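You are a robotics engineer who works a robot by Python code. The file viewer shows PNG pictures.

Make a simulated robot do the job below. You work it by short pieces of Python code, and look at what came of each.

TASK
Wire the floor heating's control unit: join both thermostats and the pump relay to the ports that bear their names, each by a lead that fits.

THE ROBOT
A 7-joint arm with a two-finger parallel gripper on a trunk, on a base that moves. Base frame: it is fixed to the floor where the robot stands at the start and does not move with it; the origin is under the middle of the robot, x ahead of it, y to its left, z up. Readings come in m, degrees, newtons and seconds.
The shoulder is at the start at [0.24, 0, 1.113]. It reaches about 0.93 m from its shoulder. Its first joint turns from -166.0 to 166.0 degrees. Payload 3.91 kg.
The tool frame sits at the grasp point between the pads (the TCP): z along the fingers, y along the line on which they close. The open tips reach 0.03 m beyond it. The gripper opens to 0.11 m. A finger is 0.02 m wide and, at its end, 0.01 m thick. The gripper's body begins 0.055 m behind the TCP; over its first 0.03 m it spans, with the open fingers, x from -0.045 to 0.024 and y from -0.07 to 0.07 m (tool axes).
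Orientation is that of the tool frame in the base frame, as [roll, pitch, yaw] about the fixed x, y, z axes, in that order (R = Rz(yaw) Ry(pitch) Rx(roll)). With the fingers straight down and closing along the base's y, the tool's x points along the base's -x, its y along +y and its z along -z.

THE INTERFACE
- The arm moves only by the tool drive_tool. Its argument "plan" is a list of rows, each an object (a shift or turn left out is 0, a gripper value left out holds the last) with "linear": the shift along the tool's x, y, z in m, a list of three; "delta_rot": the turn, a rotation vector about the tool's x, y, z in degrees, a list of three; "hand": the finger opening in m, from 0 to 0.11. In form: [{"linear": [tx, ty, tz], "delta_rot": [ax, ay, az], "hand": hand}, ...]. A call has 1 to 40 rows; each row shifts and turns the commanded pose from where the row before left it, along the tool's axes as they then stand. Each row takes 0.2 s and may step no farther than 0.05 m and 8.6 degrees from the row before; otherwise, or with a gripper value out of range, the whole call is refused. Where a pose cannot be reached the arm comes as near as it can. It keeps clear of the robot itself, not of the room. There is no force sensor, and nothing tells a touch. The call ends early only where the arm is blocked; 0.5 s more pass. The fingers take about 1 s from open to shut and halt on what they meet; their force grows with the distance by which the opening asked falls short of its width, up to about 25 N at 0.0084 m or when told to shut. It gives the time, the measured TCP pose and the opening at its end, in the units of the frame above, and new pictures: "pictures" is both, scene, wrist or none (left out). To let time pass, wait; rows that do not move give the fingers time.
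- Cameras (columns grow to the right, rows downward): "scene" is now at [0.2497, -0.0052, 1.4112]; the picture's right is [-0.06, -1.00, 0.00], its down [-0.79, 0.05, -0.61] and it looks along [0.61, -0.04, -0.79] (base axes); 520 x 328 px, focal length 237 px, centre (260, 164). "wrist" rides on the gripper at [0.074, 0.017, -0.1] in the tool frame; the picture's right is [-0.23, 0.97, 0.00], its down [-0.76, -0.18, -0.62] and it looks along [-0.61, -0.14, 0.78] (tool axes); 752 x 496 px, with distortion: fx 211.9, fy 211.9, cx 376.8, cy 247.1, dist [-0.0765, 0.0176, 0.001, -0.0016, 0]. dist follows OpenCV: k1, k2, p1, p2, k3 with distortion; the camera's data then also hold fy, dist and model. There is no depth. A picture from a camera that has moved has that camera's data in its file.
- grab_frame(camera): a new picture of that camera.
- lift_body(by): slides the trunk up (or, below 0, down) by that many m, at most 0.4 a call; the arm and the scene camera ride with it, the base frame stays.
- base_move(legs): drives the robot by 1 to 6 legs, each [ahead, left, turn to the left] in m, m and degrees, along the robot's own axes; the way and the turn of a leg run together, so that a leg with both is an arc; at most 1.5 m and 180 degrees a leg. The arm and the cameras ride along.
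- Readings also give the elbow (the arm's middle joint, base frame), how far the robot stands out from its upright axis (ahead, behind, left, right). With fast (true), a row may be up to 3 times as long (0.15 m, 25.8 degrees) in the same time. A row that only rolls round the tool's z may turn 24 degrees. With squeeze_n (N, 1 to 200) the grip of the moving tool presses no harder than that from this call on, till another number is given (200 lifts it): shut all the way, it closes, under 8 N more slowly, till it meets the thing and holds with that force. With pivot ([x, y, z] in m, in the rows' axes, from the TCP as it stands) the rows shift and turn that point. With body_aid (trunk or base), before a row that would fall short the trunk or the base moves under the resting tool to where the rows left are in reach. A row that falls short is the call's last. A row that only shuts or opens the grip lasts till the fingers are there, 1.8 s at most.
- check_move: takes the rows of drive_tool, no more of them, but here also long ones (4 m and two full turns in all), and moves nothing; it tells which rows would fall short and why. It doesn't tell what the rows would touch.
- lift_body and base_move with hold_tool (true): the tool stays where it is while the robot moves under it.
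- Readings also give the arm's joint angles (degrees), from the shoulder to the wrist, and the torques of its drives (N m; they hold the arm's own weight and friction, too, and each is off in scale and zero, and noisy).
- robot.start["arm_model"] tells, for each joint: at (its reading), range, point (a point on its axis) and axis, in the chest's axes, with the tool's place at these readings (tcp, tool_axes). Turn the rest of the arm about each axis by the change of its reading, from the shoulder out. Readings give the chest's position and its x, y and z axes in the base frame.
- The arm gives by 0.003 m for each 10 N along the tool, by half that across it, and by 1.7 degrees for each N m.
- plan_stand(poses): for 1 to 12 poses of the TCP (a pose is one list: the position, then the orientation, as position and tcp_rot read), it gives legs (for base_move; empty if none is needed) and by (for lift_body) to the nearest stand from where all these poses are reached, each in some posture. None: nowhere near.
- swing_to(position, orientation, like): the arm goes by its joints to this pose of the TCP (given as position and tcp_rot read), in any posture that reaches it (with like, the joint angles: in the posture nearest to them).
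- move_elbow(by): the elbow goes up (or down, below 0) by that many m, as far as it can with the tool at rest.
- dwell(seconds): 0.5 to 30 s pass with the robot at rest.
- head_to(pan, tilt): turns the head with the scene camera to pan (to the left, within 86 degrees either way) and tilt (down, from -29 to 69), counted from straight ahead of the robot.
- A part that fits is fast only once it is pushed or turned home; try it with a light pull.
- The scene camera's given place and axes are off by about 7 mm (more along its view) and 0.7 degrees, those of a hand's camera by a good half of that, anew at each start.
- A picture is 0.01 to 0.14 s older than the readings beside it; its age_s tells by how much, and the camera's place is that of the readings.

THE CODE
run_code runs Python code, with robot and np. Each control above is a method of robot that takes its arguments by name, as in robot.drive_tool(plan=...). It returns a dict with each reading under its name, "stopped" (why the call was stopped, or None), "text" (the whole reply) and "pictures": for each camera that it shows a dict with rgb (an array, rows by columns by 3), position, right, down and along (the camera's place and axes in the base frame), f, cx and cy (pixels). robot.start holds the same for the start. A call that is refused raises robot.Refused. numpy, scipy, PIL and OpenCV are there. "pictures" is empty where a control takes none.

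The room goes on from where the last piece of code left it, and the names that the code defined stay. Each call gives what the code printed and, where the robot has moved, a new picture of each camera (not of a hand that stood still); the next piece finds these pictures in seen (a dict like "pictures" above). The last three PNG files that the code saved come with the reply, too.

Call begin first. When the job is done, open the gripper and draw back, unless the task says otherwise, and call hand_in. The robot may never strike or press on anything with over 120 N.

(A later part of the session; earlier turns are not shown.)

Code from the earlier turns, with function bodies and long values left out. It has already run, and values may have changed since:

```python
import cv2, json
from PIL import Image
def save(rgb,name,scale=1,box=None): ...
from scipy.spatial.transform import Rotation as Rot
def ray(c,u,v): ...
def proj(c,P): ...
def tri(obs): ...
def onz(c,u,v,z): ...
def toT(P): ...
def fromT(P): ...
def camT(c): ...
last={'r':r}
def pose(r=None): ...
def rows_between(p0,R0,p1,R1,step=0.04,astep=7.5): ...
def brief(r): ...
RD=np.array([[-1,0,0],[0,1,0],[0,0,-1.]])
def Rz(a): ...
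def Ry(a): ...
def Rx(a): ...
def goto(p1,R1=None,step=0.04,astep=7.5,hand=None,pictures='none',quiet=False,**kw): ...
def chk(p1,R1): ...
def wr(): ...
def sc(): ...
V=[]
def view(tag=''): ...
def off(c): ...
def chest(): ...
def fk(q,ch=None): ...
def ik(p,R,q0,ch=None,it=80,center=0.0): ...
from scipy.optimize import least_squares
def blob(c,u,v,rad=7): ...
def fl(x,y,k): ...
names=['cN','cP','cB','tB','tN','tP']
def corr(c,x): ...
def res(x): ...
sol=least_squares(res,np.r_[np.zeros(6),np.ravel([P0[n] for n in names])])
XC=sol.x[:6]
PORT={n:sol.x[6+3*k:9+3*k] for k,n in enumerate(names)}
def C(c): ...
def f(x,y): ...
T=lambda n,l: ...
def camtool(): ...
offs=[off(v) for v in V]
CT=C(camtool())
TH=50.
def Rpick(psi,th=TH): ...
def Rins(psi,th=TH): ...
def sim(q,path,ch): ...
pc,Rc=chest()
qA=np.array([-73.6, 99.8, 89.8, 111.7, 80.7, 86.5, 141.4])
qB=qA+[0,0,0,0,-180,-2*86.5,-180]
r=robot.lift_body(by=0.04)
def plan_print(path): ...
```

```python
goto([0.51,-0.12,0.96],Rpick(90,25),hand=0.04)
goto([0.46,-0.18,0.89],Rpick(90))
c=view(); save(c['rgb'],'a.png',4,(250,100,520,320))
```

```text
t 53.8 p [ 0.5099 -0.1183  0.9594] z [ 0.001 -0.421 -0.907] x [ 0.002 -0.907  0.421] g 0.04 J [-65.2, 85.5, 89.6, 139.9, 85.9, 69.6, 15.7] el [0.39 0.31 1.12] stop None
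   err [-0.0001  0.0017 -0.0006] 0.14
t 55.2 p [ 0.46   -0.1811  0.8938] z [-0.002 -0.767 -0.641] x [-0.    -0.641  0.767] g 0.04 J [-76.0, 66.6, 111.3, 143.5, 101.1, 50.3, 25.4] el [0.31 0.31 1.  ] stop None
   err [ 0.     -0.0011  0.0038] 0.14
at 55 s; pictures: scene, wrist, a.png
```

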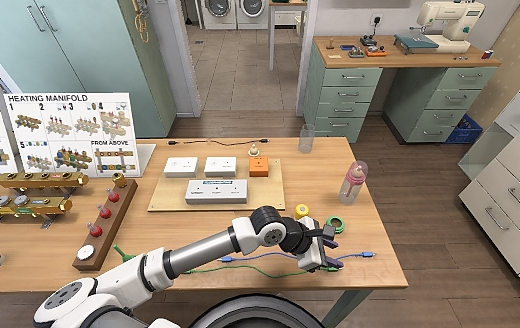

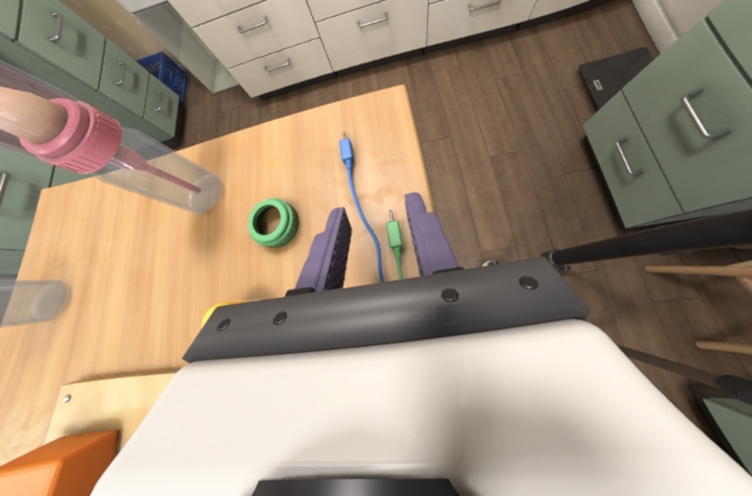

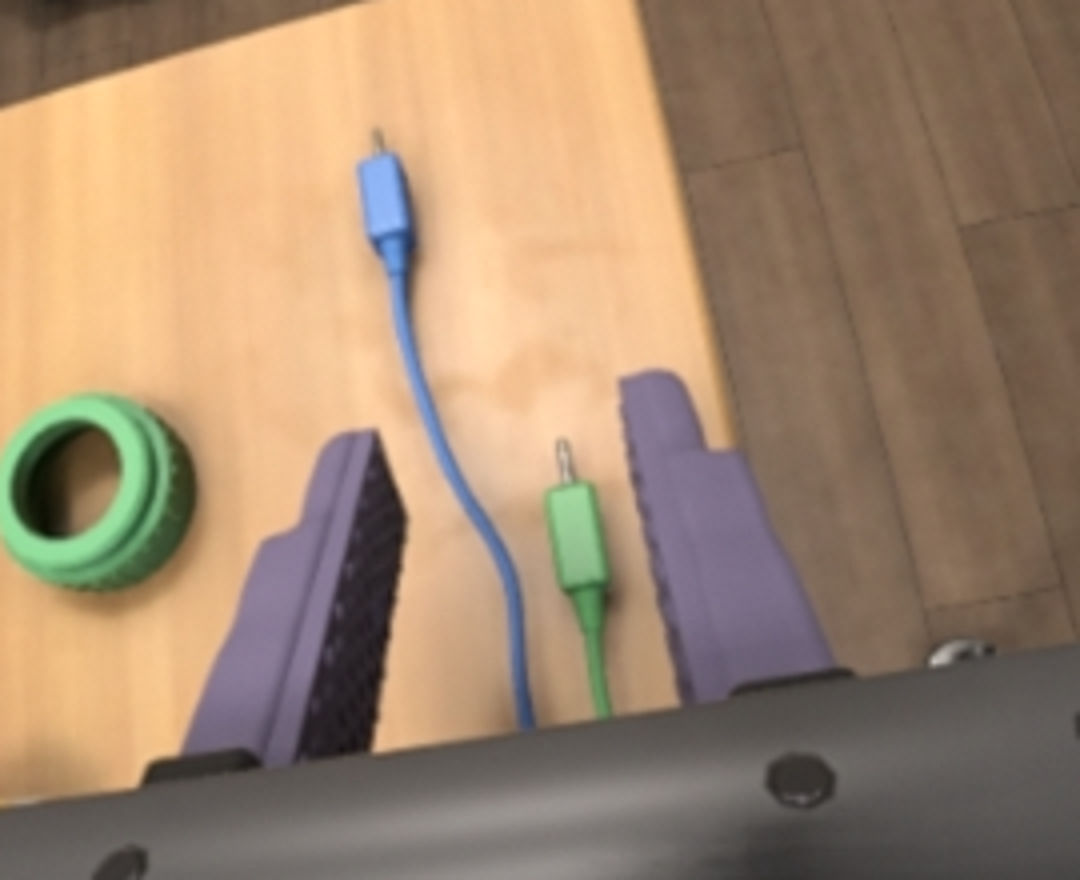

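```python
cc=C(V[-1])
g=lambda x,y,z: onz(cc,250+x/4-0.375,100+y/4-0.375,z)
print('tip',g(561,437,0.804),'relief',g(594,632,0.804))
print('corners',g(546,487,0.81),g(593,480,0.81),g(561,590,0.81),g(607,583,0.81))
for x,y in [(470,500),(495,540),(512,580),(517,640),(524,700)]: print('blue',g(x,y,0.80))
CMD={}
def sync():
    CMD['p'],CMD['R']=pose()
LOG=[]
def go(p1,R1=None,step=0.04,astep=7.5,hand=None,quiet=False,**kw):
    p0,R0=CMD['p'],CMD['R']; p1=np.array(p1,float)
    if R1 is None: R1=R0
    rows=rows_between(p0,R0,p1,R1,step,astep)
    if hand is not None: rows[0]['hand']=hand
    for i in range(0,len(rows),40):
        r=robot.drive_tool(plan=rows[i:i+40],pictures='none',**kw); last['r']=r
        if r['stopped']: break
    CMD['p'],CMD['R']=p1,R1
    p,R=pose(r); pf,Rf,_,_=fk(r['joint angles'],CH[0])
    e=np.linalg.norm(p-p1); ea=np.degrees(Rot.from_matrix(R@R1.T).as_rotvec())
    LOG.append((p1,p,pf))
    if not quiet or r['stopped'] or e>0.005 or np.linalg.norm(ea)>1.5:
        print('t',r['t'],'cmd',p1,'read-cmd',((p-p1)*1000).round(1),'fk-cmd',((pf-p1)*1000).round(1),'rot',ea.round(1),'g',r['grip_width'],'J',r['joint angles'],'el',toT(r['elbow']).round(2))
    if r['stopped']:
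        print('STOPPED',r['text']); sync(); raise RuntimeError('stopped')
    return r
CH=[chest()]
sync()
for k in range(3):
    go([0.454,-0.178,0.87],Rpick(90)); go([0.454,-0.178,0.86],Rpick(90))
```

```text
tip [ 0.4553 -0.2332  0.804 ] relief [ 0.4554 -0.1817  0.804 ]
corners [ 0.4608 -0.2186  0.81  ] [ 0.4491 -0.218   0.81  ] [ 0.4613 -0.1922  0.81  ] [ 0.4501 -0.1919  0.81  ]
blue [ 0.4819 -0.2225  0.8   ]
blue [ 0.4769 -0.2104  0.8   ]
blue [ 0.4741 -0.1991  0.8   ]
blue [ 0.4751 -0.1836  0.8   ]
blue [ 0.4756 -0.1684  0.8   ]
t 55.9 cmd [ 0.454 -0.178  0.87 ] read-cmd [-0.4  1.8 -0.8] fk-cmd [-0.5  0.8 -1.6] rot [-0.1  0.1 -0.1] g 0.04 J [-78.3, 66.2, 116.4, 142.6, 103.4, 48.2, 28.2] el [0.3  0.31 0.99]
t 56.6 cmd [ 0.454 -0.178  0.86 ] read-cmd [ 0.3  0.4 -1.8] fk-cmd [ 0.1  0.9 -2.4] rot [ 0.1  0.1 -0.1] g 0.04 J [-78.4, 65.9, 118.0, 141.5, 104.0, 47.3, 29.4] el [0.3  0.31 0.99]
t 57.4 cmd [ 0.454 -0.178  0.87 ] read-cmd [ 2.1  2.1 -1. ] fk-cmd [ 0.8  0.6 -1.3] rot [ 0.1  0.1 -0.1] g 0.04 J [-78.0, 66.4, 116.2, 142.4, 103.1, 48.0, 28.3] el [0.3  0.31 1.  ]
t 58.1 cmd [ 0.454 -0.178  0.86 ] read-cmd [-0.2  0.2 -1.8] fk-cmd [ 0.8  0.5 -1.4] rot [ 0.1  0.1 -0.1] g 0.04 J [-78.5, 65.5, 117.7, 141.5, 104.0, 47.8, 29.5] el [0.3  0.31 0.99]
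t 58.7 cmd [ 0.454 -0.178  0.87 ] read-cmd [-0.4  1.3 -2.2] fk-cmd [-0.2  0.2 -1.7] rot [ 0.1  0.1 -0.1] g 0.04 J [-78.2, 66.0, 116.3, 142.5, 103.4, 48.4, 28.2] el [0.3  0.31 0.99]
t 59.2 cmd [ 0.454 -0.178  0.86 ] read-cmd [-1.8  1.  -2.7] fk-cmd [-0.6  0.4 -2. ] rot [ 0.1  0.1 -0.1] g 0.04 J [-78.5, 65.7, 118.0, 141.6, 104.1, 47.5, 29.4] el [0.3  0.31 0.99]
at 59 s; pictures: scene, wrist
```

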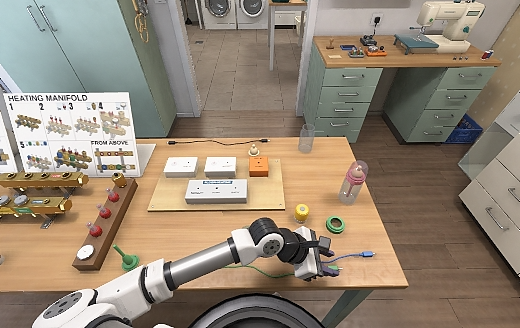

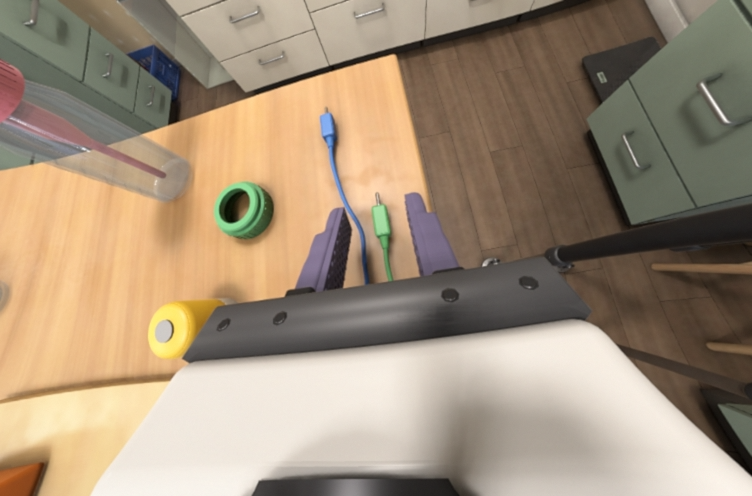

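```python
BIAS=np.array([0,0.0011,-0.0017])
def tcp_est(): return CMD['p']+BIAS, pose()[1]
def cam_at(p,R):
    c=dict(CT); c['position']=p+R@CT['position']
    for k in('right','down','along'): c[k]=R@CT[k]
    return c
CT=dict(V[0]); CT['position']=np.array([0.0738,0.0175,-0.1001]); M=Rot.from_matrix(np.mean([o[1] for o in offs],0)).as_matrix(); CT['right'],CT['down'],CT['along']=M; CT=C(CT); del CT['rgb']
def shot():
    c0=view(); c=cam_at(*tcp_est()); c['rgb']=c0['rgb']; c['tcp']=tcp_est(); return c
def plug_lines(face,d,up,w=0.012,h=0.012,L=0.026,pin=0.014,rp=0.00175):
    d=np.array(d,float);d/=np.linalg.norm(d);s=np.cross(up,d);s/=np.linalg.norm(s);u=np.cross(d,s)
    cs=[face+a*w/2*s+b*h/2*u for a,b in[(1,1),(1,-1),(-1,-1),(-1,1)]]
    ls=[]
    for i in range(4): ls+=[(cs[i],cs[(i+1)%4]),(cs[i]-L*d,cs[(i+1)%4]-L*d),(cs[i],cs[i]-L*d)]
    ls+=[(face+rp*s,face+rp*s+pin*d),(face-rp*s,face-rp*s+pin*d),(face+rp*s+pin*d,face-rp*s+pin*d),(face-L*d,face-(L+0.012)*d)]
    return ls
def crop(c,ctr,name='a.png',hw=40,hh=40,sc_=12,lines=(),pts=(),both=True,gamma=1.0):
    u0,v0=int(ctr[0])-hw,int(ctr[1])-hh
    im=Image.fromarray(np.asarray(c['rgb']).astype(np.uint8)).crop((u0,v0,u0+2*hw,v0+2*hh)).resize((2*hw*sc_,2*hh*sc_),Image.BICUBIC)
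    a=np.array(im)
    if gamma!=1: a=(255*(a/255.)**gamma).astype(np.uint8)
    b=a.copy()
    tp=lambda P: tuple(np.round((proj(c,P)-[u0,v0]+0.5)*sc_).astype(int).tolist())
    for P,Q in lines: cv2.line(b,tp(P),tp(Q),(255,0,0),1,cv2.LINE_AA)
    for P in pts: cv2.drawMarker(b,tp(P),(255,0,255),cv2.MARKER_CROSS,14,1)
    out=np.hstack([a,b]) if both and (len(lines) or len(pts)) else b
    if name: Image.fromarray(out).save(name)
    global px
    px=lambda x,y:(u0+x/sc_-0.5,v0+y/sc_-0.5)
    return out
go([0.454,-0.178,0.842],hand=0.021)
c=shot()
face=np.array([0.4553,-0.219,0.804])
crop(c,proj(c,face+[0,0.008,0]),hw=35,hh=50,sc_=10,lines=plug_lines(face,[0,-1,0],[0,0,1]));print(px(0,0))
```

```text
t 60.0 cmd [ 0.454 -0.178  0.842] read-cmd [-0.8  0.7 -3.9] fk-cmd [-0.6  0.5 -2.5] rot [-0.1  0.1 -0.1] g 0.0209 J [-78.8, 65.1, 120.8, 139.8, 105.3, 45.9, 31.3] el [0.29 0.31 0.99]
(341.5, 156.5)
at 60 s; pictures: scene, wrist, a.png
```

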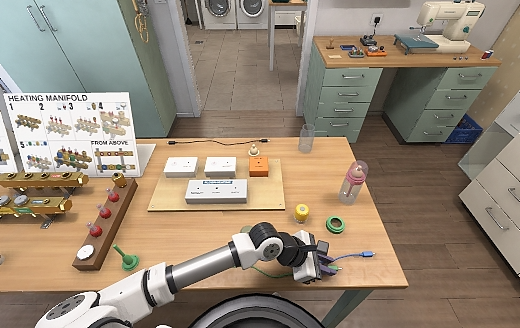

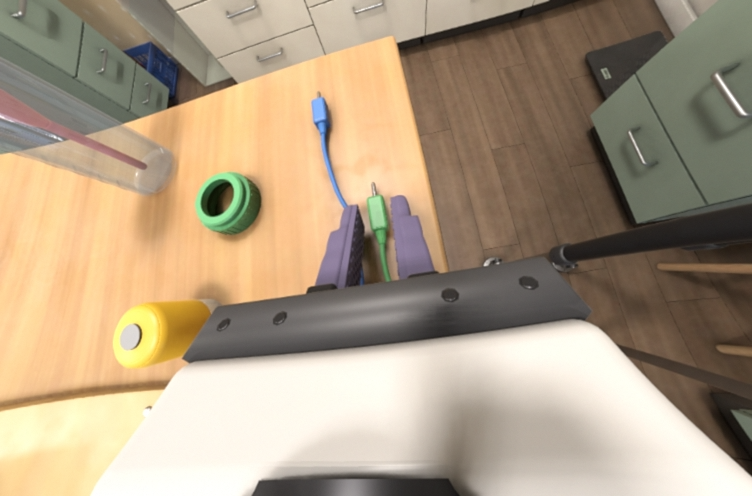

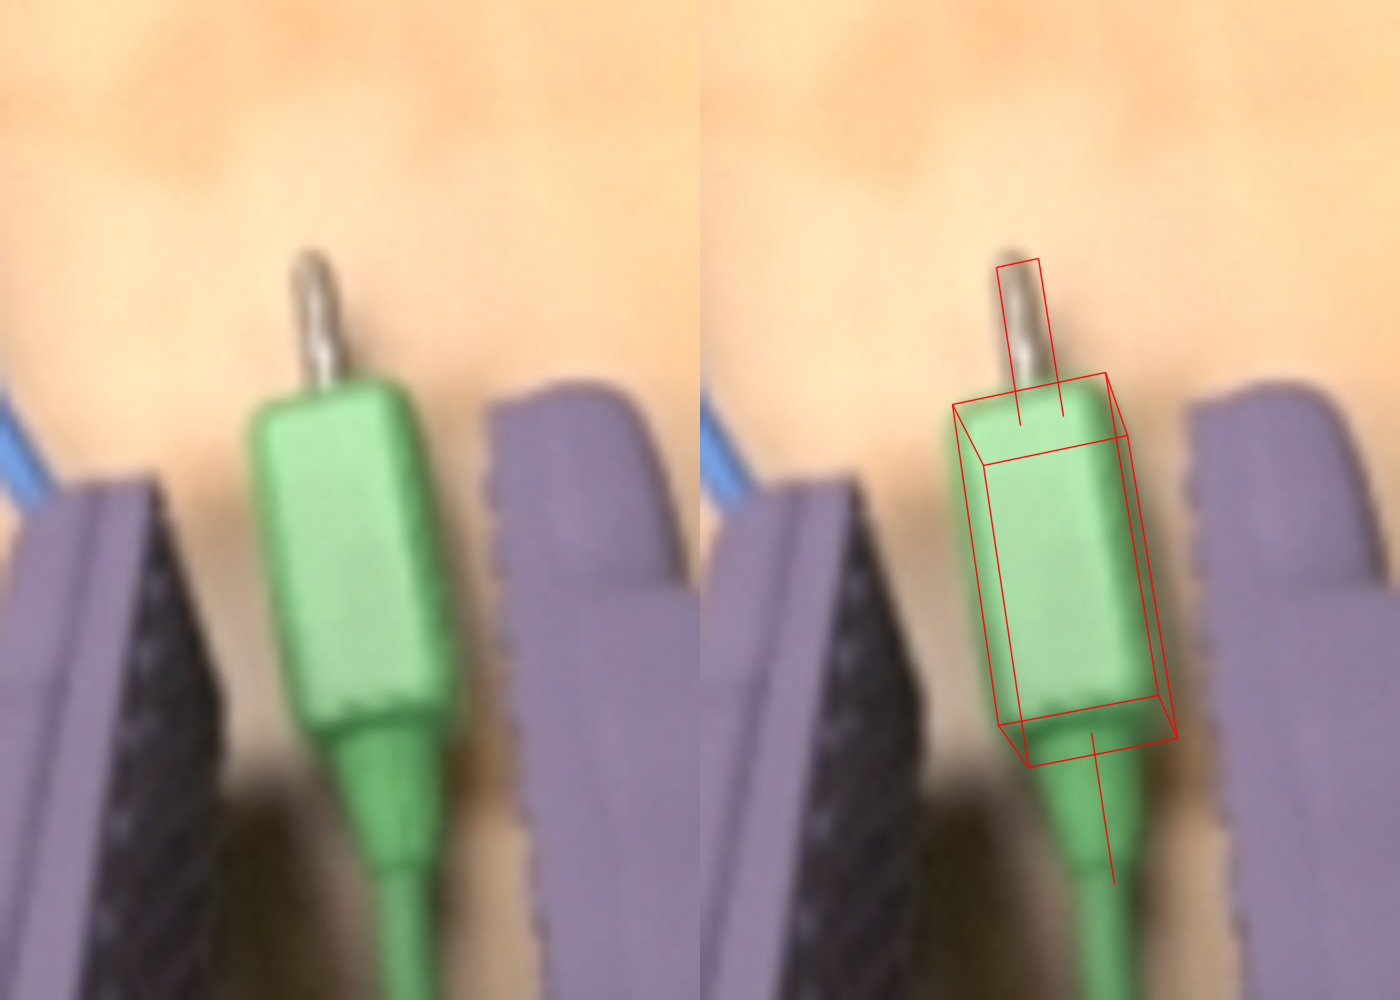

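```python
go([0.4545,-0.186,0.838],quiet=True)
for z in [0.833,0.830,0.828,0.827,0.826]:
    r=go([0.4545,-0.186,z]); print('    tq',r['joint torques'])
c=shot()
crop(c,proj(c,face+[0,0.008,0]),hw=35,hh=50,sc_=10,lines=plug_lines(face,[0,-1,0],[0,0,1]));print(px(0,0))
```

```text
t 61.2 cmd [ 0.4545 -0.186   0.833 ] read-cmd [-0.8  1.3 -2.5] fk-cmd [-0.5  0.5 -2. ] rot [ 0.2  0.1 -0.1] g 0.0209 J [-77.5, 63.9, 121.6, 138.7, 107.2, 45.6, 30.4] el [0.3  0.3  0.98]
    tq [-1.86, 7.04, -7.47, 6.55, -0.35, -0.98, 0.02]
t 61.6 cmd [ 0.4545 -0.186   0.83  ] read-cmd [-1.  -0.3  0.2] fk-cmd [ 0.1  0.7 -0.7] rot [-0.1 -0.1 -0.2] g 0.0211 J [-77.6, 63.9, 121.9, 138.5, 107.3, 45.2, 30.7] el [0.3  0.3  0.98]
    tq [-2.03, 7.38, -5.79, 5.24, -0.18, -0.27, -0.09]
t 62.1 cmd [ 0.4545 -0.186   0.828 ] read-cmd [-0.3  1.5  0.3] fk-cmd [-0.4  0.1  1. ] rot [-0.2 -0.3 -0. ] g 0.021 J [-77.8, 63.8, 122.2, 138.5, 107.4, 44.8, 31.1] el [0.3  0.3  0.98]
    tq [-1.37, 7.86, -4.52, 3.44, -0.06, 0.27, -0.16]
t 62.4 cmd [ 0.4545 -0.186   0.827 ] read-cmd [-0.4  1.6  1.3] fk-cmd [0.1 0.3 2.2] rot [-0.4 -0.4  0.1] g 0.021 J [-77.9, 63.8, 122.2, 138.5, 107.4, 44.7, 31.2] el [0.3  0.3  0.98]
    tq [-1.61, 8.59, -4.53, 4.08, -0.02, 0.3, -0.11]
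t 62.9 cmd [ 0.4545 -0.186   0.826 ] read-cmd [-0.5  1.7  2. ] fk-cmd [0.3 0.9 2.3] rot [-0.5 -0.4 -0.1] g 0.0209 J [-78.4, 63.3, 122.3, 138.4, 107.4, 45.1, 31.7] el [0.29 0.3  0.97]
    tq [-1.23, 8.58, -4.33, 2.98, 0.15, 0.87, -0.23]
(339.5, 159.5)
at 63 s; pictures: scene, wrist, a.png
```

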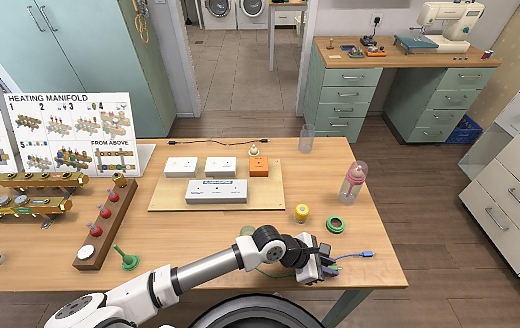

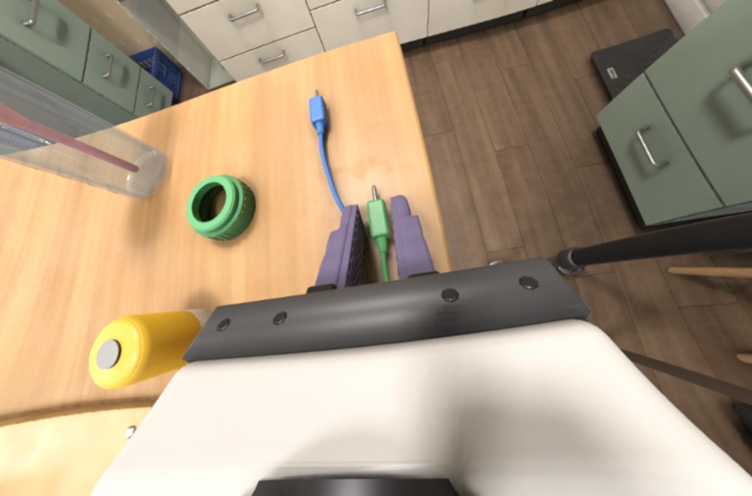

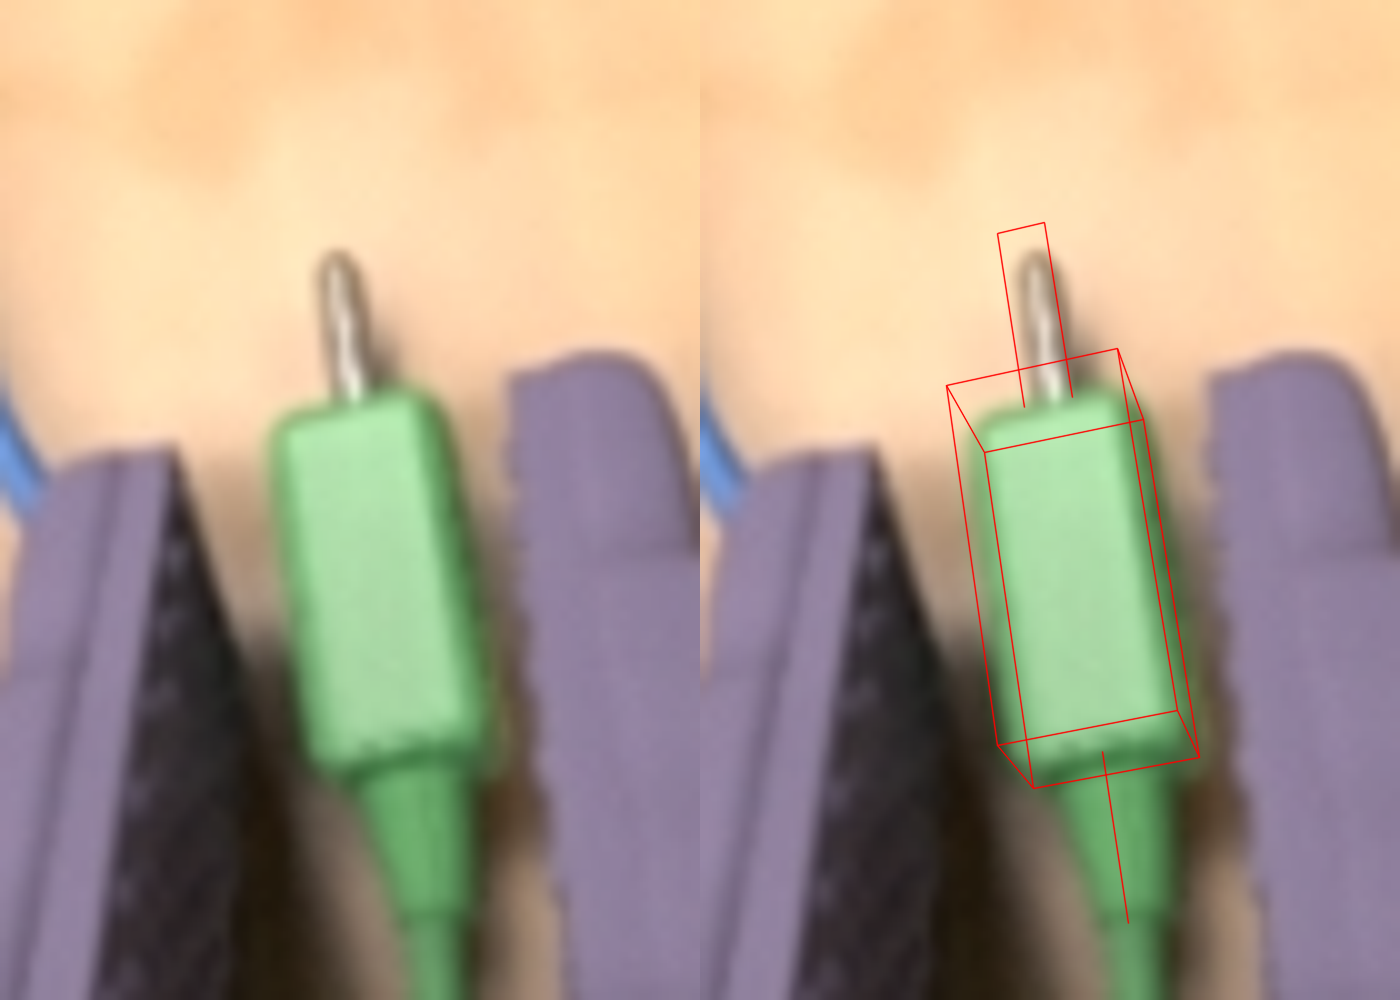

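```python
go([0.4545,-0.186,0.845],quiet=True)
go([0.4545,-0.235,0.845],quiet=True)
for z in [0.834,0.831,0.829,0.828,0.827,0.826,0.825]:
    r=go([0.4545,-0.235,z]); print('    tq',r['joint torques'])
    if LOG[-1][2][2]-z>0.0: break
```

```text
t 64.8 cmd [ 0.4545 -0.235   0.834 ] read-cmd [-0.1  1.  -2.8] fk-cmd [ 1.   0.1 -3.1] rot [ 0.2  0.  -0. ] g 0.0211 J [-69.8, 57.4, 119.3, 137.2, 116.3, 48.9, 21.0] el [0.33 0.26 0.95]
    tq [-1.16, 7.11, -7.82, 6.73, -0.47, -0.99, 0.07]
t 65.3 cmd [ 0.4545 -0.235   0.831 ] read-cmd [-0.2 -0.  -3. ] fk-cmd [ 0.3 -0.5 -2.8] rot [ 0.2  0.  -0. ] g 0.0211 J [-69.8, 57.3, 119.7, 136.9, 116.3, 48.6, 21.3] el [0.34 0.26 0.94]
    tq [-2.13, 6.64, -7.28, 6.97, -0.31, -1.02, 0.04]
t 65.7 cmd [ 0.4545 -0.235   0.829 ] read-cmd [ 0.6  2.1 -1.3] fk-cmd [ 0.   0.3 -2.2] rot [ 0.   0.2 -0.3] g 0.0211 J [-70.0, 57.4, 120.0, 136.8, 116.2, 48.3, 21.6] el [0.33 0.26 0.94]
    tq [-1.88, 7.28, -6.58, 6.15, -0.41, -0.77, 0.0]
t 66.2 cmd [ 0.4545 -0.235   0.828 ] read-cmd [ 0.3  2.2 -0.3] fk-cmd [-0.2  0.2 -0.9] rot [-0.2 -0.1 -0. ] g 0.0207 J [-70.2, 57.4, 120.2, 136.9, 116.4, 48.0, 21.7] el [0.33 0.26 0.95]
    tq [-1.56, 7.31, -4.29, 5.47, -0.45, 0.14, 0.02]
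t 66.5 cmd [ 0.4545 -0.235   0.827 ] read-cmd [0.3 2.2 0.7] fk-cmd [-0.5  0.6 -0.4] rot [-0.2 -0.1  0.1] g 0.0207 J [-70.3, 57.4, 120.3, 136.9, 116.4, 48.0, 21.7] el [0.33 0.26 0.94]
    tq [-1.68, 7.56, -4.47, 5.81, -0.52, 0.25, 0.03]
t 66.8 cmd [ 0.4545 -0.235   0.826 ] read-cmd [0.2 2.3 1.6] fk-cmd [0.2 0.7 0.3] rot [-0.3 -0.1  0.1] g 0.0206 J [-70.3, 57.4, 120.3, 136.8, 116.4, 47.9, 21.8] el [0.33 0.26 0.94]
    tq [-1.37, 7.87, -3.58, 4.39, -0.48, 0.64, 0.06]
at 67 s; pictures: scene, wrist
```

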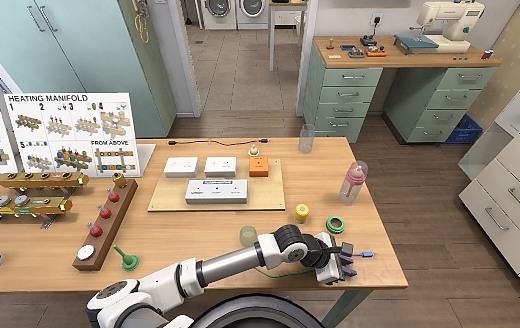

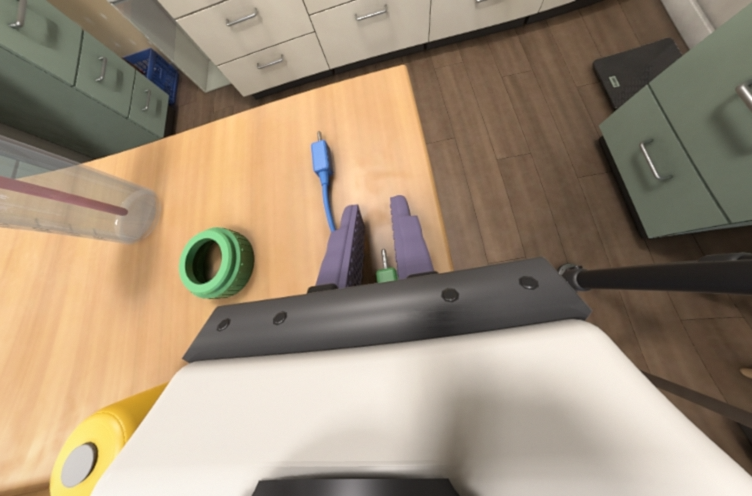

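```python
go([0.455,-0.235,0.8305]); 
r=go([0.455,-0.186,0.8303],step=0.012); print(r['joint torques'])
def grip(w,**kw):
    r=robot.drive_tool(plan=[{'hand':w}],pictures='none',**kw); last['r']=r; print('grip',r['grip_width'],r['stopped']); return r
c0=shot()
r=grip(0.0); r=robot.drive_tool(plan=[{},{}],pictures='none'); last['r']=r; print(r['grip_width'],r['joint torques'],pose()[0]-CMD['p'])
c=shot()
face=np.array([0.4556,-0.219,0.805])
o1=crop(c0,(376,208),hw=35,hh=45,sc_=10,lines=plug_lines(face,[0,-1,0],[0,0,1],h=0.010),both=False,name=None)
o2=crop(c,(376,208),hw=35,hh=45,sc_=10,name=None);print(px(0,0))
Image.fromarray(np.hstack([o1,o2])).save('a.png')
```

```text
t 67.3 cmd [ 0.455  -0.235   0.8305] read-cmd [-0.3  0.3 -2.6] fk-cmd [-0.8  0.3 -2.2] rot [ 0.1  0.1 -0.1] g 0.0209 J [-70.0, 57.5, 119.9, 137.0, 116.2, 48.3, 21.4] el [0.33 0.26 0.94]
t 68.7 cmd [ 0.455  -0.186   0.8303] read-cmd [-1.3 -0.3 -1.6] fk-cmd [ 0.4  0.3 -1.7] rot [-0.1  0.1 -0.2] g 0.0209 J [-77.4, 63.8, 121.8, 138.3, 107.3, 45.3, 30.7] el [0.3  0.29 0.98]
[-1.19, 7.8, -7.85, 6.38, -0.51, -0.84, -0.02]
grip 0.0119 None
0.0119 [-1.57, 7.64, -7.18, 6.8, -0.4, -0.82, -0.03] [-0.0012 -0.0003 -0.0015]
(340.5, 162.5)
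at 70 s; pictures: scene, wrist, a.png
```

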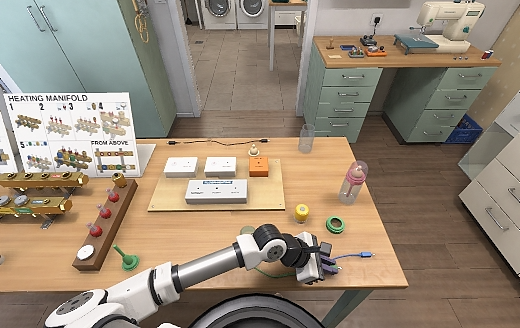

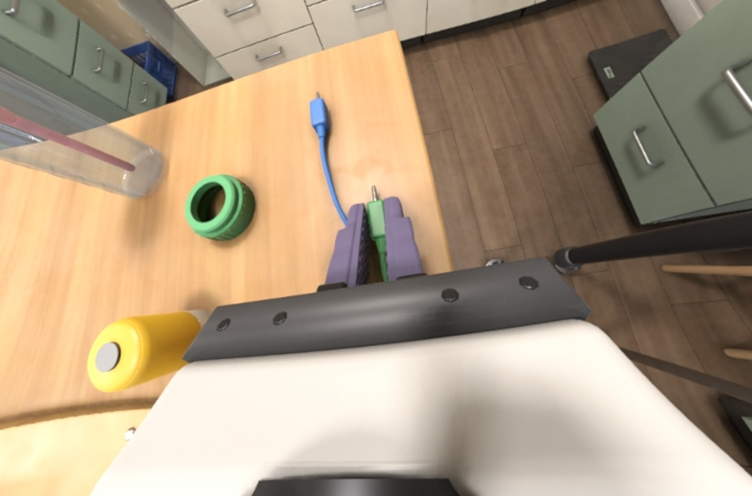

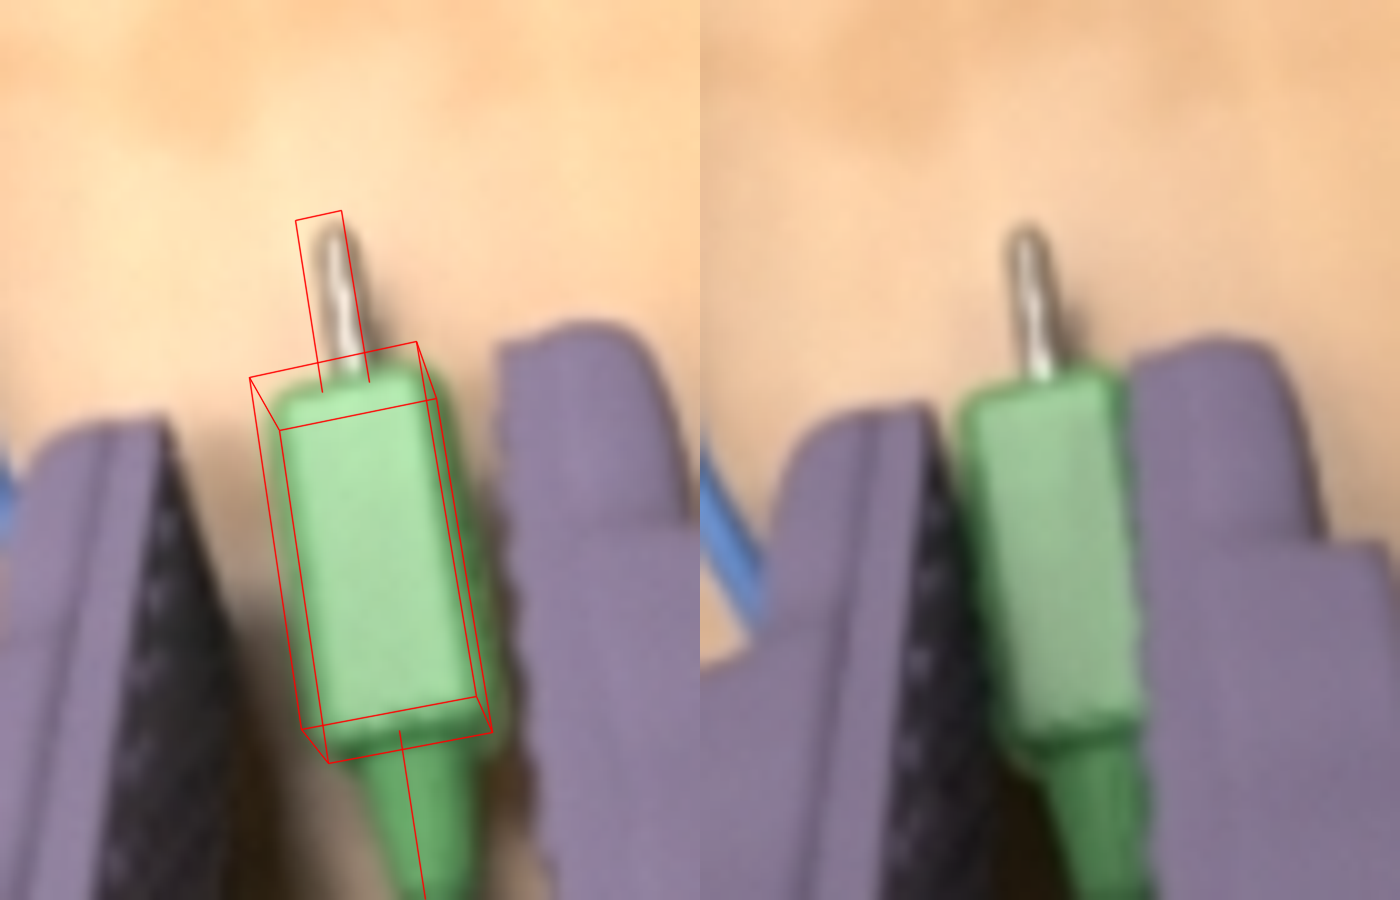

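```python
p_,R_=c['tcp']
tipW=onz(c,373.1,184.7,0.805); TIP=R_.T@(tipW-p_); DIR=R_.T@np.array([0,-1,0]); print(tipW,TIP,DIR)
path=[('up',[0.458,-0.175,0.87],Rpick(90)),('1',[0.48,-0.13,0.94],Rpick(90,25)),('2',[0.51,-0.02,1.01],Rpick(85,0)),('3',[0.56,0.14,1.03],Rpick(60,-15)),('4',[0.67,0.17,0.96],Rins(40))]
plan_print(path)
for nm,P,R in path[:3]: go(P,R,step=0.025,astep=6)
c=shot(); s_=sc()
crop(c,(376,208),hw=35,hh=45,sc_=10); save(s_['rgb'],'b.png',4,(130,130,420,310))
```

```text
[ 0.4552 -0.2322  0.805 ] [ 0.0123 -0.0003  0.0514] [ 0.6428 -0.0013  0.766 ]
   up [-79.  65. 115. 142. 102.  50.  30.] err 0.0 elbow [0.29 0.3  0.99] wrist [ 0.46 -0.02  1.  ]
   1 [-65.  82.  93. 145.  93.  70.  11.] err 0.0 elbow [0.38 0.3  1.1 ] wrist [ 0.48 -0.04  1.13]
   2 [-68. 100.  82. 139.  77.  88.  23.] err 0.0 elbow [0.36 0.31 1.22] wrist [ 0.51 -0.02  1.21]
   3 [-85. 104.  83. 132.  89.  91.  71.] err 0.0 elbow [0.27 0.34 1.24] wrist [0.53 0.09 1.23]
   4 [-76.  99. 100. 127. 130.  80.  81.] err 0.0 elbow [0.32 0.33 1.2 ] wrist [0.57 0.09 1.12]
t 70.8 cmd [ 0.458 -0.175  0.87 ] read-cmd [ 0.1  1.7 -2.5] fk-cmd [-0.1  1.5 -1.8] rot [ 0.2 -0.  -0.1] g 0.0119 J [-78.0, 67.3, 116.0, 141.9, 101.7, 47.4, 29.4] el [0.3  0.31 1.  ]
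t 72.4 cmd [ 0.48 -0.13  0.94] read-cmd [-2.1  1.  -1.4] fk-cmd [-1.   0.8 -2.5] rot [ 0.3 -0.3  0.1] g 0.0119 J [-65.3, 83.1, 94.2, 145.0, 93.3, 68.8, 10.3] el [0.38 0.3  1.11]
t 74.0 cmd [ 0.51 -0.02  1.01] read-cmd [ 1.6  2.2 -0.8] fk-cmd [ 1.5  1.5 -2.2] rot [ 0.1  0.3 -0.2] g 0.0119 J [-68.3, 99.9, 82.2, 138.8, 77.4, 87.8, 23.7] el [0.36 0.32 1.22]
at 75 s; pictures: scene, wrist, a.png, b.png
```

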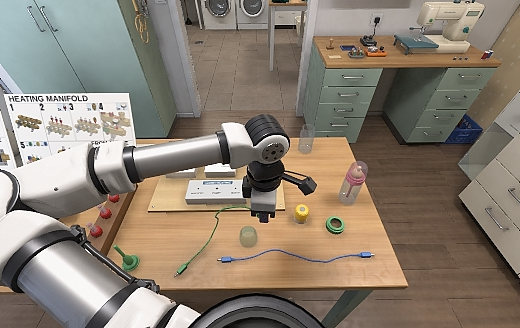

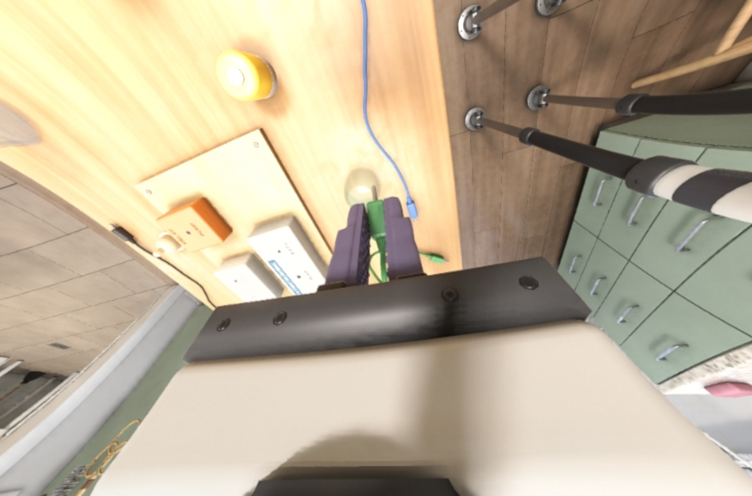

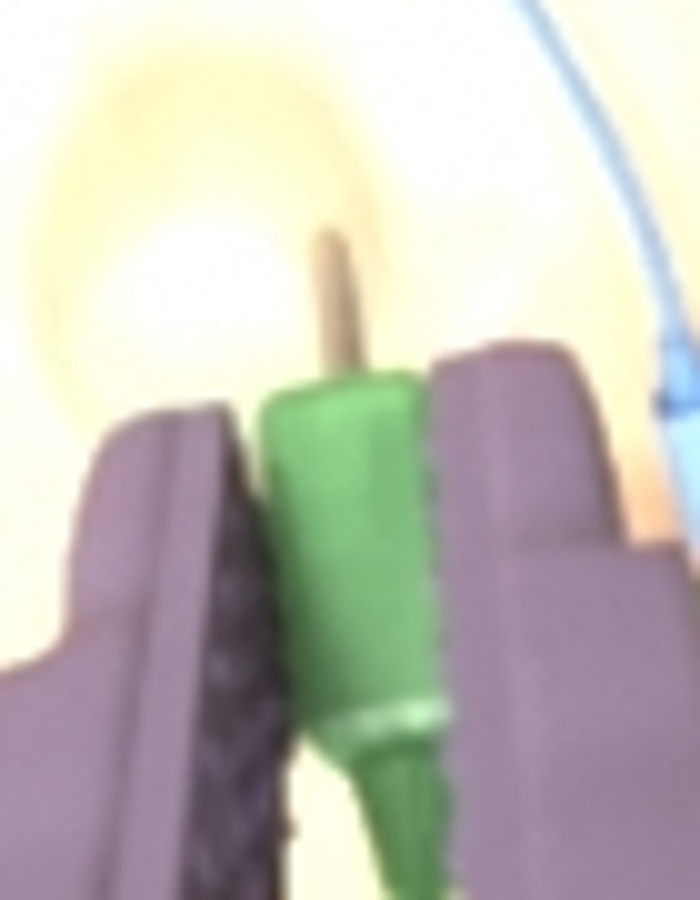

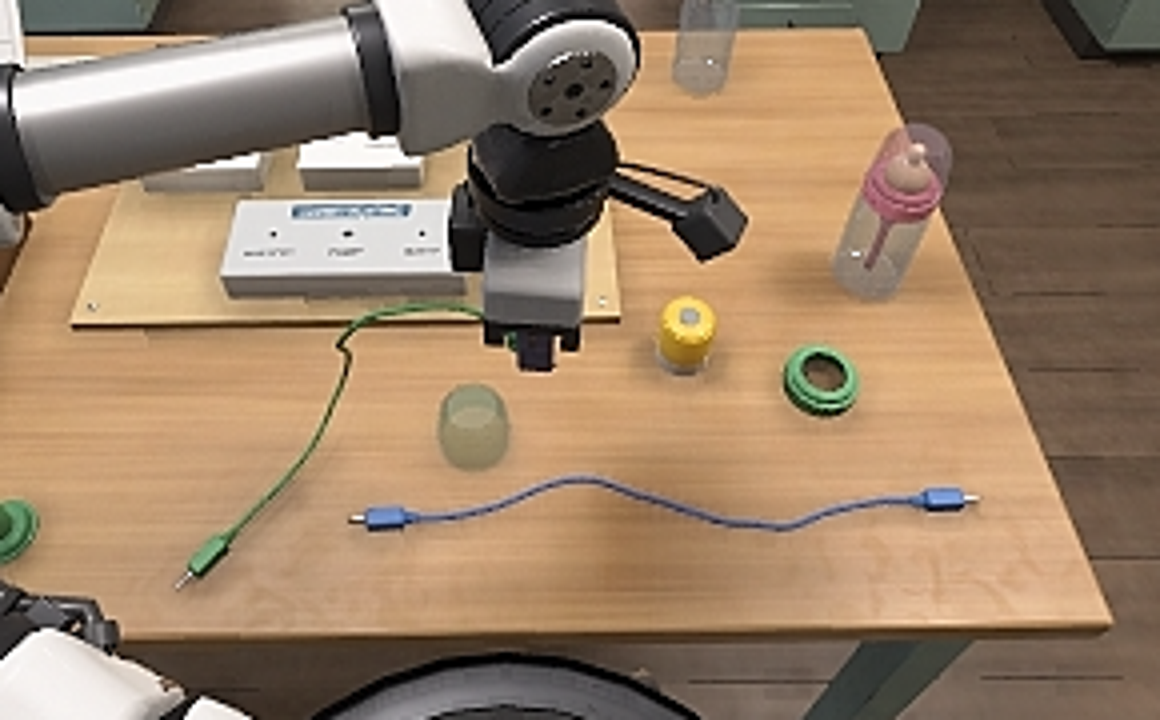

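```python
def Rplug(psi):
    R=Rins(psi); d=R@DIR; ax=np.cross(d,[0,0,-1]); return Rot.from_rotvec(ax).as_matrix()@R
def tipgo(P,R,**kw): return go(np.array(P)-R@TIP-BIAS,R,**kw)
go([0.58,0.07,1.0],Rpick(70,-18),step=0.025,astep=6)
RI=Rplug(40)
tipgo(PORT['cN']+[-0.01,-0.01,0.06],RI,step=0.025,astep=6)
s_=sc(); save(s_['rgb'],'b.png',4,(130,130,420,310))
```

```text
t 76.5 cmd [0.58 0.07 1.  ] read-cmd [ 0.1  1.7 -1.8] fk-cmd [ 0.5  1.  -1.6] rot [0.1 0.1 0. ] g 0.0119 J [-69.1, 104.5, 89.6, 131.0, 91.9, 93.0, 47.5] el [0.36 0.31 1.24]
t 78.5 cmd [0.6781 0.1677 0.957 ] read-cmd [ 2.   0.1 -0.3] fk-cmd [ 1.9 -0.6 -0.2] rot [-0.   0.1 -0.3] g 0.0118 J [-73.0, 105.4, 105.0, 125.7, 127.5, 74.3, 76.2] el [0.34 0.32 1.24]
at 79 s; pictures: scene, wrist, b.png
```

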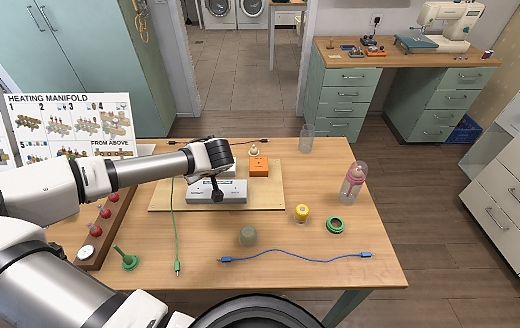

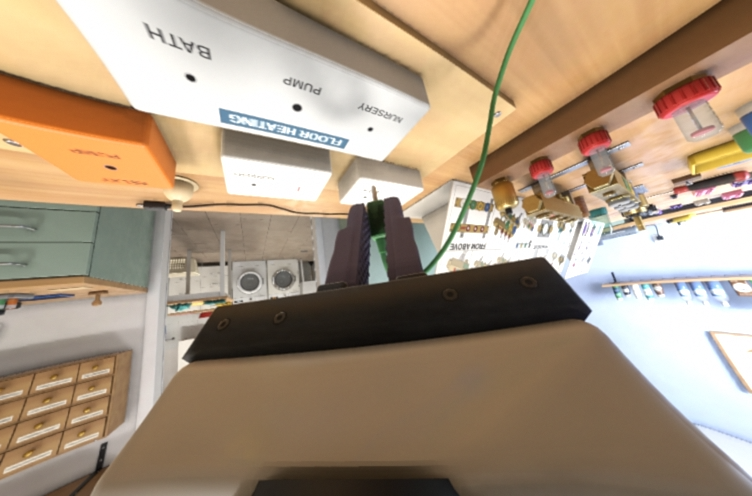

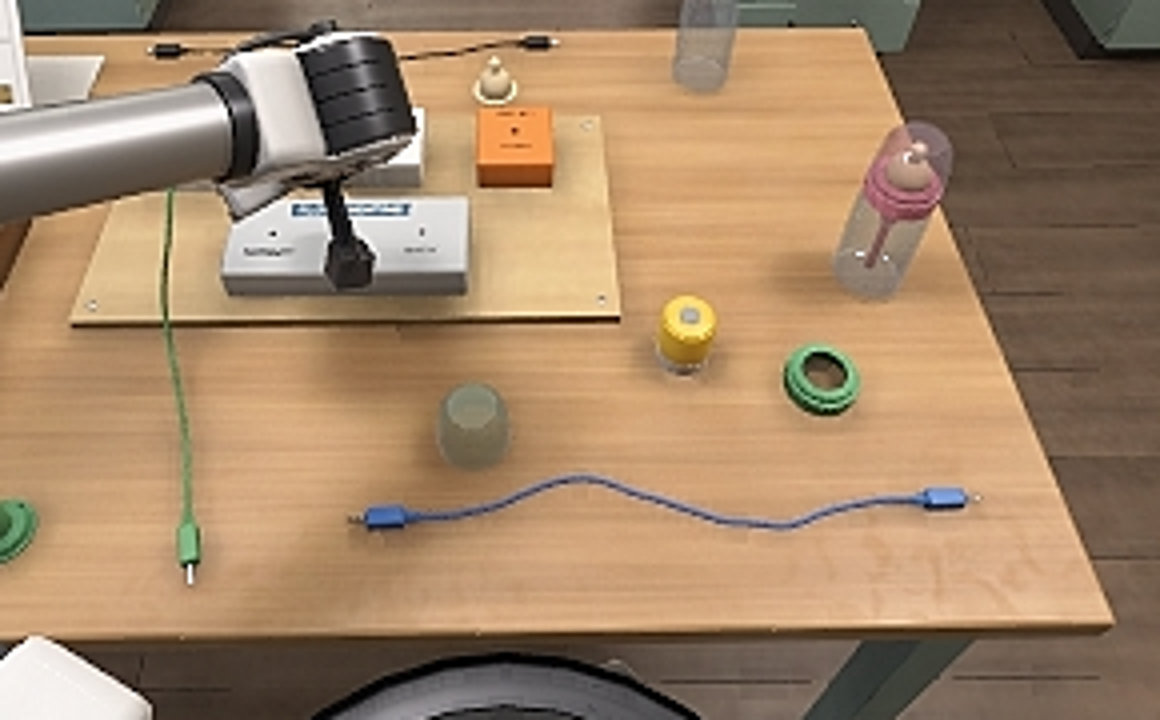

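```python
def nudge(c,x):
    c=dict(c); Rm=Rot.from_rotvec(x[3:6]).as_matrix(); c['position']=c['position']+x[:3]
    for k in('right','down','along'): c[k]=Rm@c[k]
    return c
# more observations from all earlier views
c=shot()
OB2=[]
for i,v in enumerate(V):
    cv_=C(v)
    for n in names:
        P=PORT[n]
        if (P-cv_['position'])@cv_['along']<0.05 or np.linalg.norm(P-cv_['position'])>0.3: continue
        uv=proj(cv_,P)
        if not(8<uv[0]<744 and 8<uv[1]<250): continue
        b=blob(v,*uv,6)
        if b is not None and np.linalg.norm(b-uv)<2.8: OB2.append((i,n,b))
ids=sorted({i for i,_,_ in OB2}); print(len(OB2),ids)
def res2(x):
    cams={i:nudge(corr(V[i],x),x[24+6*k:30+6*k]) for k,i in enumerate(ids)}
    e=[proj(cams[i],x[6+3*names.index(n):][:3])-b for i,n,b in OB2]
    return np.r_[np.ravel(e)/0.2,x[:3]/0.004,x[3:6]/0.007,(x[24:].reshape(-1,6)/([0.001]*3+[0.0017]*3)).ravel()]
sol2=least_squares(res2,np.r_[sol.x,np.zeros(6*len(ids))],loss='soft_l1',f_scale=2)
print(sol2.x[:6],XC); print(sol2.x[6:24].reshape(-1,3)); print(np.std(sol2.fun[:2*len(OB2)])*0.2, np.abs(sol2.fun[:2*len(OB2)]).max()*0.2)
print(np.sqrt(np.diag(np.linalg.inv(sol2.jac.T@sol2.jac)))[:9])
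```

```text
40 [0, 1, 2, 3, 4, 5, 6, 7, 8, 14, 21]
[-0.0014  0.0017  0.0021  0.0004  0.0063 -0.0036] [-0.0008  0.0022  0.0034  0.0042  0.0022 -0.0034]
[[ 0.7059  0.1938  0.8483]
 [ 0.7054  0.1322  0.8483]
 [ 0.7051  0.0705  0.8482]
 [ 0.8266  0.2499  0.848 ]
 [ 0.8258  0.1054  0.8477]
 [ 0.8213 -0.0083  0.8475]]
0.0437235853324108 0.13359025447473982
[0.0008 0.001  0.001  0.0029 0.0022 0.0021 0.0006 0.0009 0.001 ]
at 79 s; pictures: none, as the robot has not moved
```

```python
XC=sol2.x[:6].copy(); PORT={n:sol2.x[6+3*k:9+3*k].copy() for k,n in enumerate(names)}
CT=dict(V[0]); CT['position']=np.array([0.0738,0.0175,-0.1001]); CT['right'],CT['down'],CT['along']=M; CT=C(CT); del CT['rgb']
def tip_on_ray(u,v,ref,d):
    # tool-frame point on the pixel's ray that lies in the plane through ref which holds the plug axis and tool y
    o,dd=ray(CT,u,v); n=np.cross(d,[0,1,0]); return o+dd*((ref-o)@n)/(dd@n)
print(TIP); TIP=tip_on_ray(373.1,184.7,TIP,DIR); print(TIP)
USED=set()
def locate(c,skip=(),verbose=True):
    ob=[]
    for n in names:
        if n in USED or n in skip: continue
        P=PORT[n]
        if (P-c['position'])@c['along']<0.05 or np.linalg.norm(P-c['position'])>0.33: continue
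        uv=proj(c,P)
        if not(8<uv[0]<744 and 8<uv[1]<250): continue
        b=blob(c,*uv,6)
        if b is not None and np.linalg.norm(b-uv)<5: ob.append((n,b))
    def rs(x):
        cc=nudge(c,x)
        return np.r_[np.ravel([proj(cc,PORT[n])-b for n,b in ob])/0.15,x[:3]/0.002,x[3:]/0.003]
    s=least_squares(rs,np.zeros(6),loss='soft_l1',f_scale=2)
    cc=nudge(c,s.x); Rm=Rot.from_rotvec(s.x[3:]).as_matrix(); p,R=c['tcp']
    cc['tcp']=(cc['position']+Rm@(p-c['position']),Rm@R)
    if verbose: print('  landmarks',[n for n,_ in ob],'res',(s.fun[:-6]*0.15).round(2),'shift',((cc['tcp'][0]-p)*1000).round(1),np.degrees(s.x[3:]).round(2))
    return cc
def look_tip(port,skip=(),name='a.png',**kw):
    c=locate(shot(),skip); p,R=c['tcp']; t=p+R@TIP; d=R@DIR
    print('tip-port mm',((t-PORT[port])*1000).round(2),'dir',d.round(3))
    crop(c,proj(c,t),name=name,hw=24,hh=28,sc_=14,pts=[t,PORT[port],np.r_[t[:2],PORT[port][2]]],**kw)
    return c,t-PORT[port]
RI=Rplug(40)
tipgo(PORT['cN']+[0,0,0.02],RI,step=0.02)
tipgo(PORT['cN']+[0,0,0.006],RI,step=0.01)
c,e=look_tip('cN')
```

```text
[ 0.0123 -0.0003  0.0514]
[ 0.0125 -0.0002  0.0516]
t 80.1 cmd [0.6877 0.1777 0.9176] read-cmd [-0.3 -0.  -1.2] fk-cmd [-0.2  0.2 -3.7] rot [-0.1  0.  -0.3] g 0.0118 J [-71.9, 100.8, 109.8, 122.6, 133.5, 72.8, 75.6] el [0.35 0.32 1.21]
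t 80.9 cmd [0.6877 0.1777 0.9036] read-cmd [-0.2 -1.1 -1.9] fk-cmd [ 0.5 -0.4 -4.2] rot [-0.1  0.  -0.3] g 0.0118 J [-71.2, 99.5, 111.5, 121.9, 135.5, 72.5, 74.7] el [0.35 0.32 1.2 ]
  landmarks ['cN', 'cP', 'cB', 'tN', 'tP'] res [-0.04  0.05  0.13 -0.19 -0.05  0.12 -0.1   0.11  0.03 -0.1 ] shift [ 1.  -1.2  0.7] [ 0.11  0.05 -0.11]
tip-port mm [ 1.07 -1.31  6.66] dir [-0.001 -0.    -1.   ]
at 81 s; pictures: scene, wrist, a.png
```

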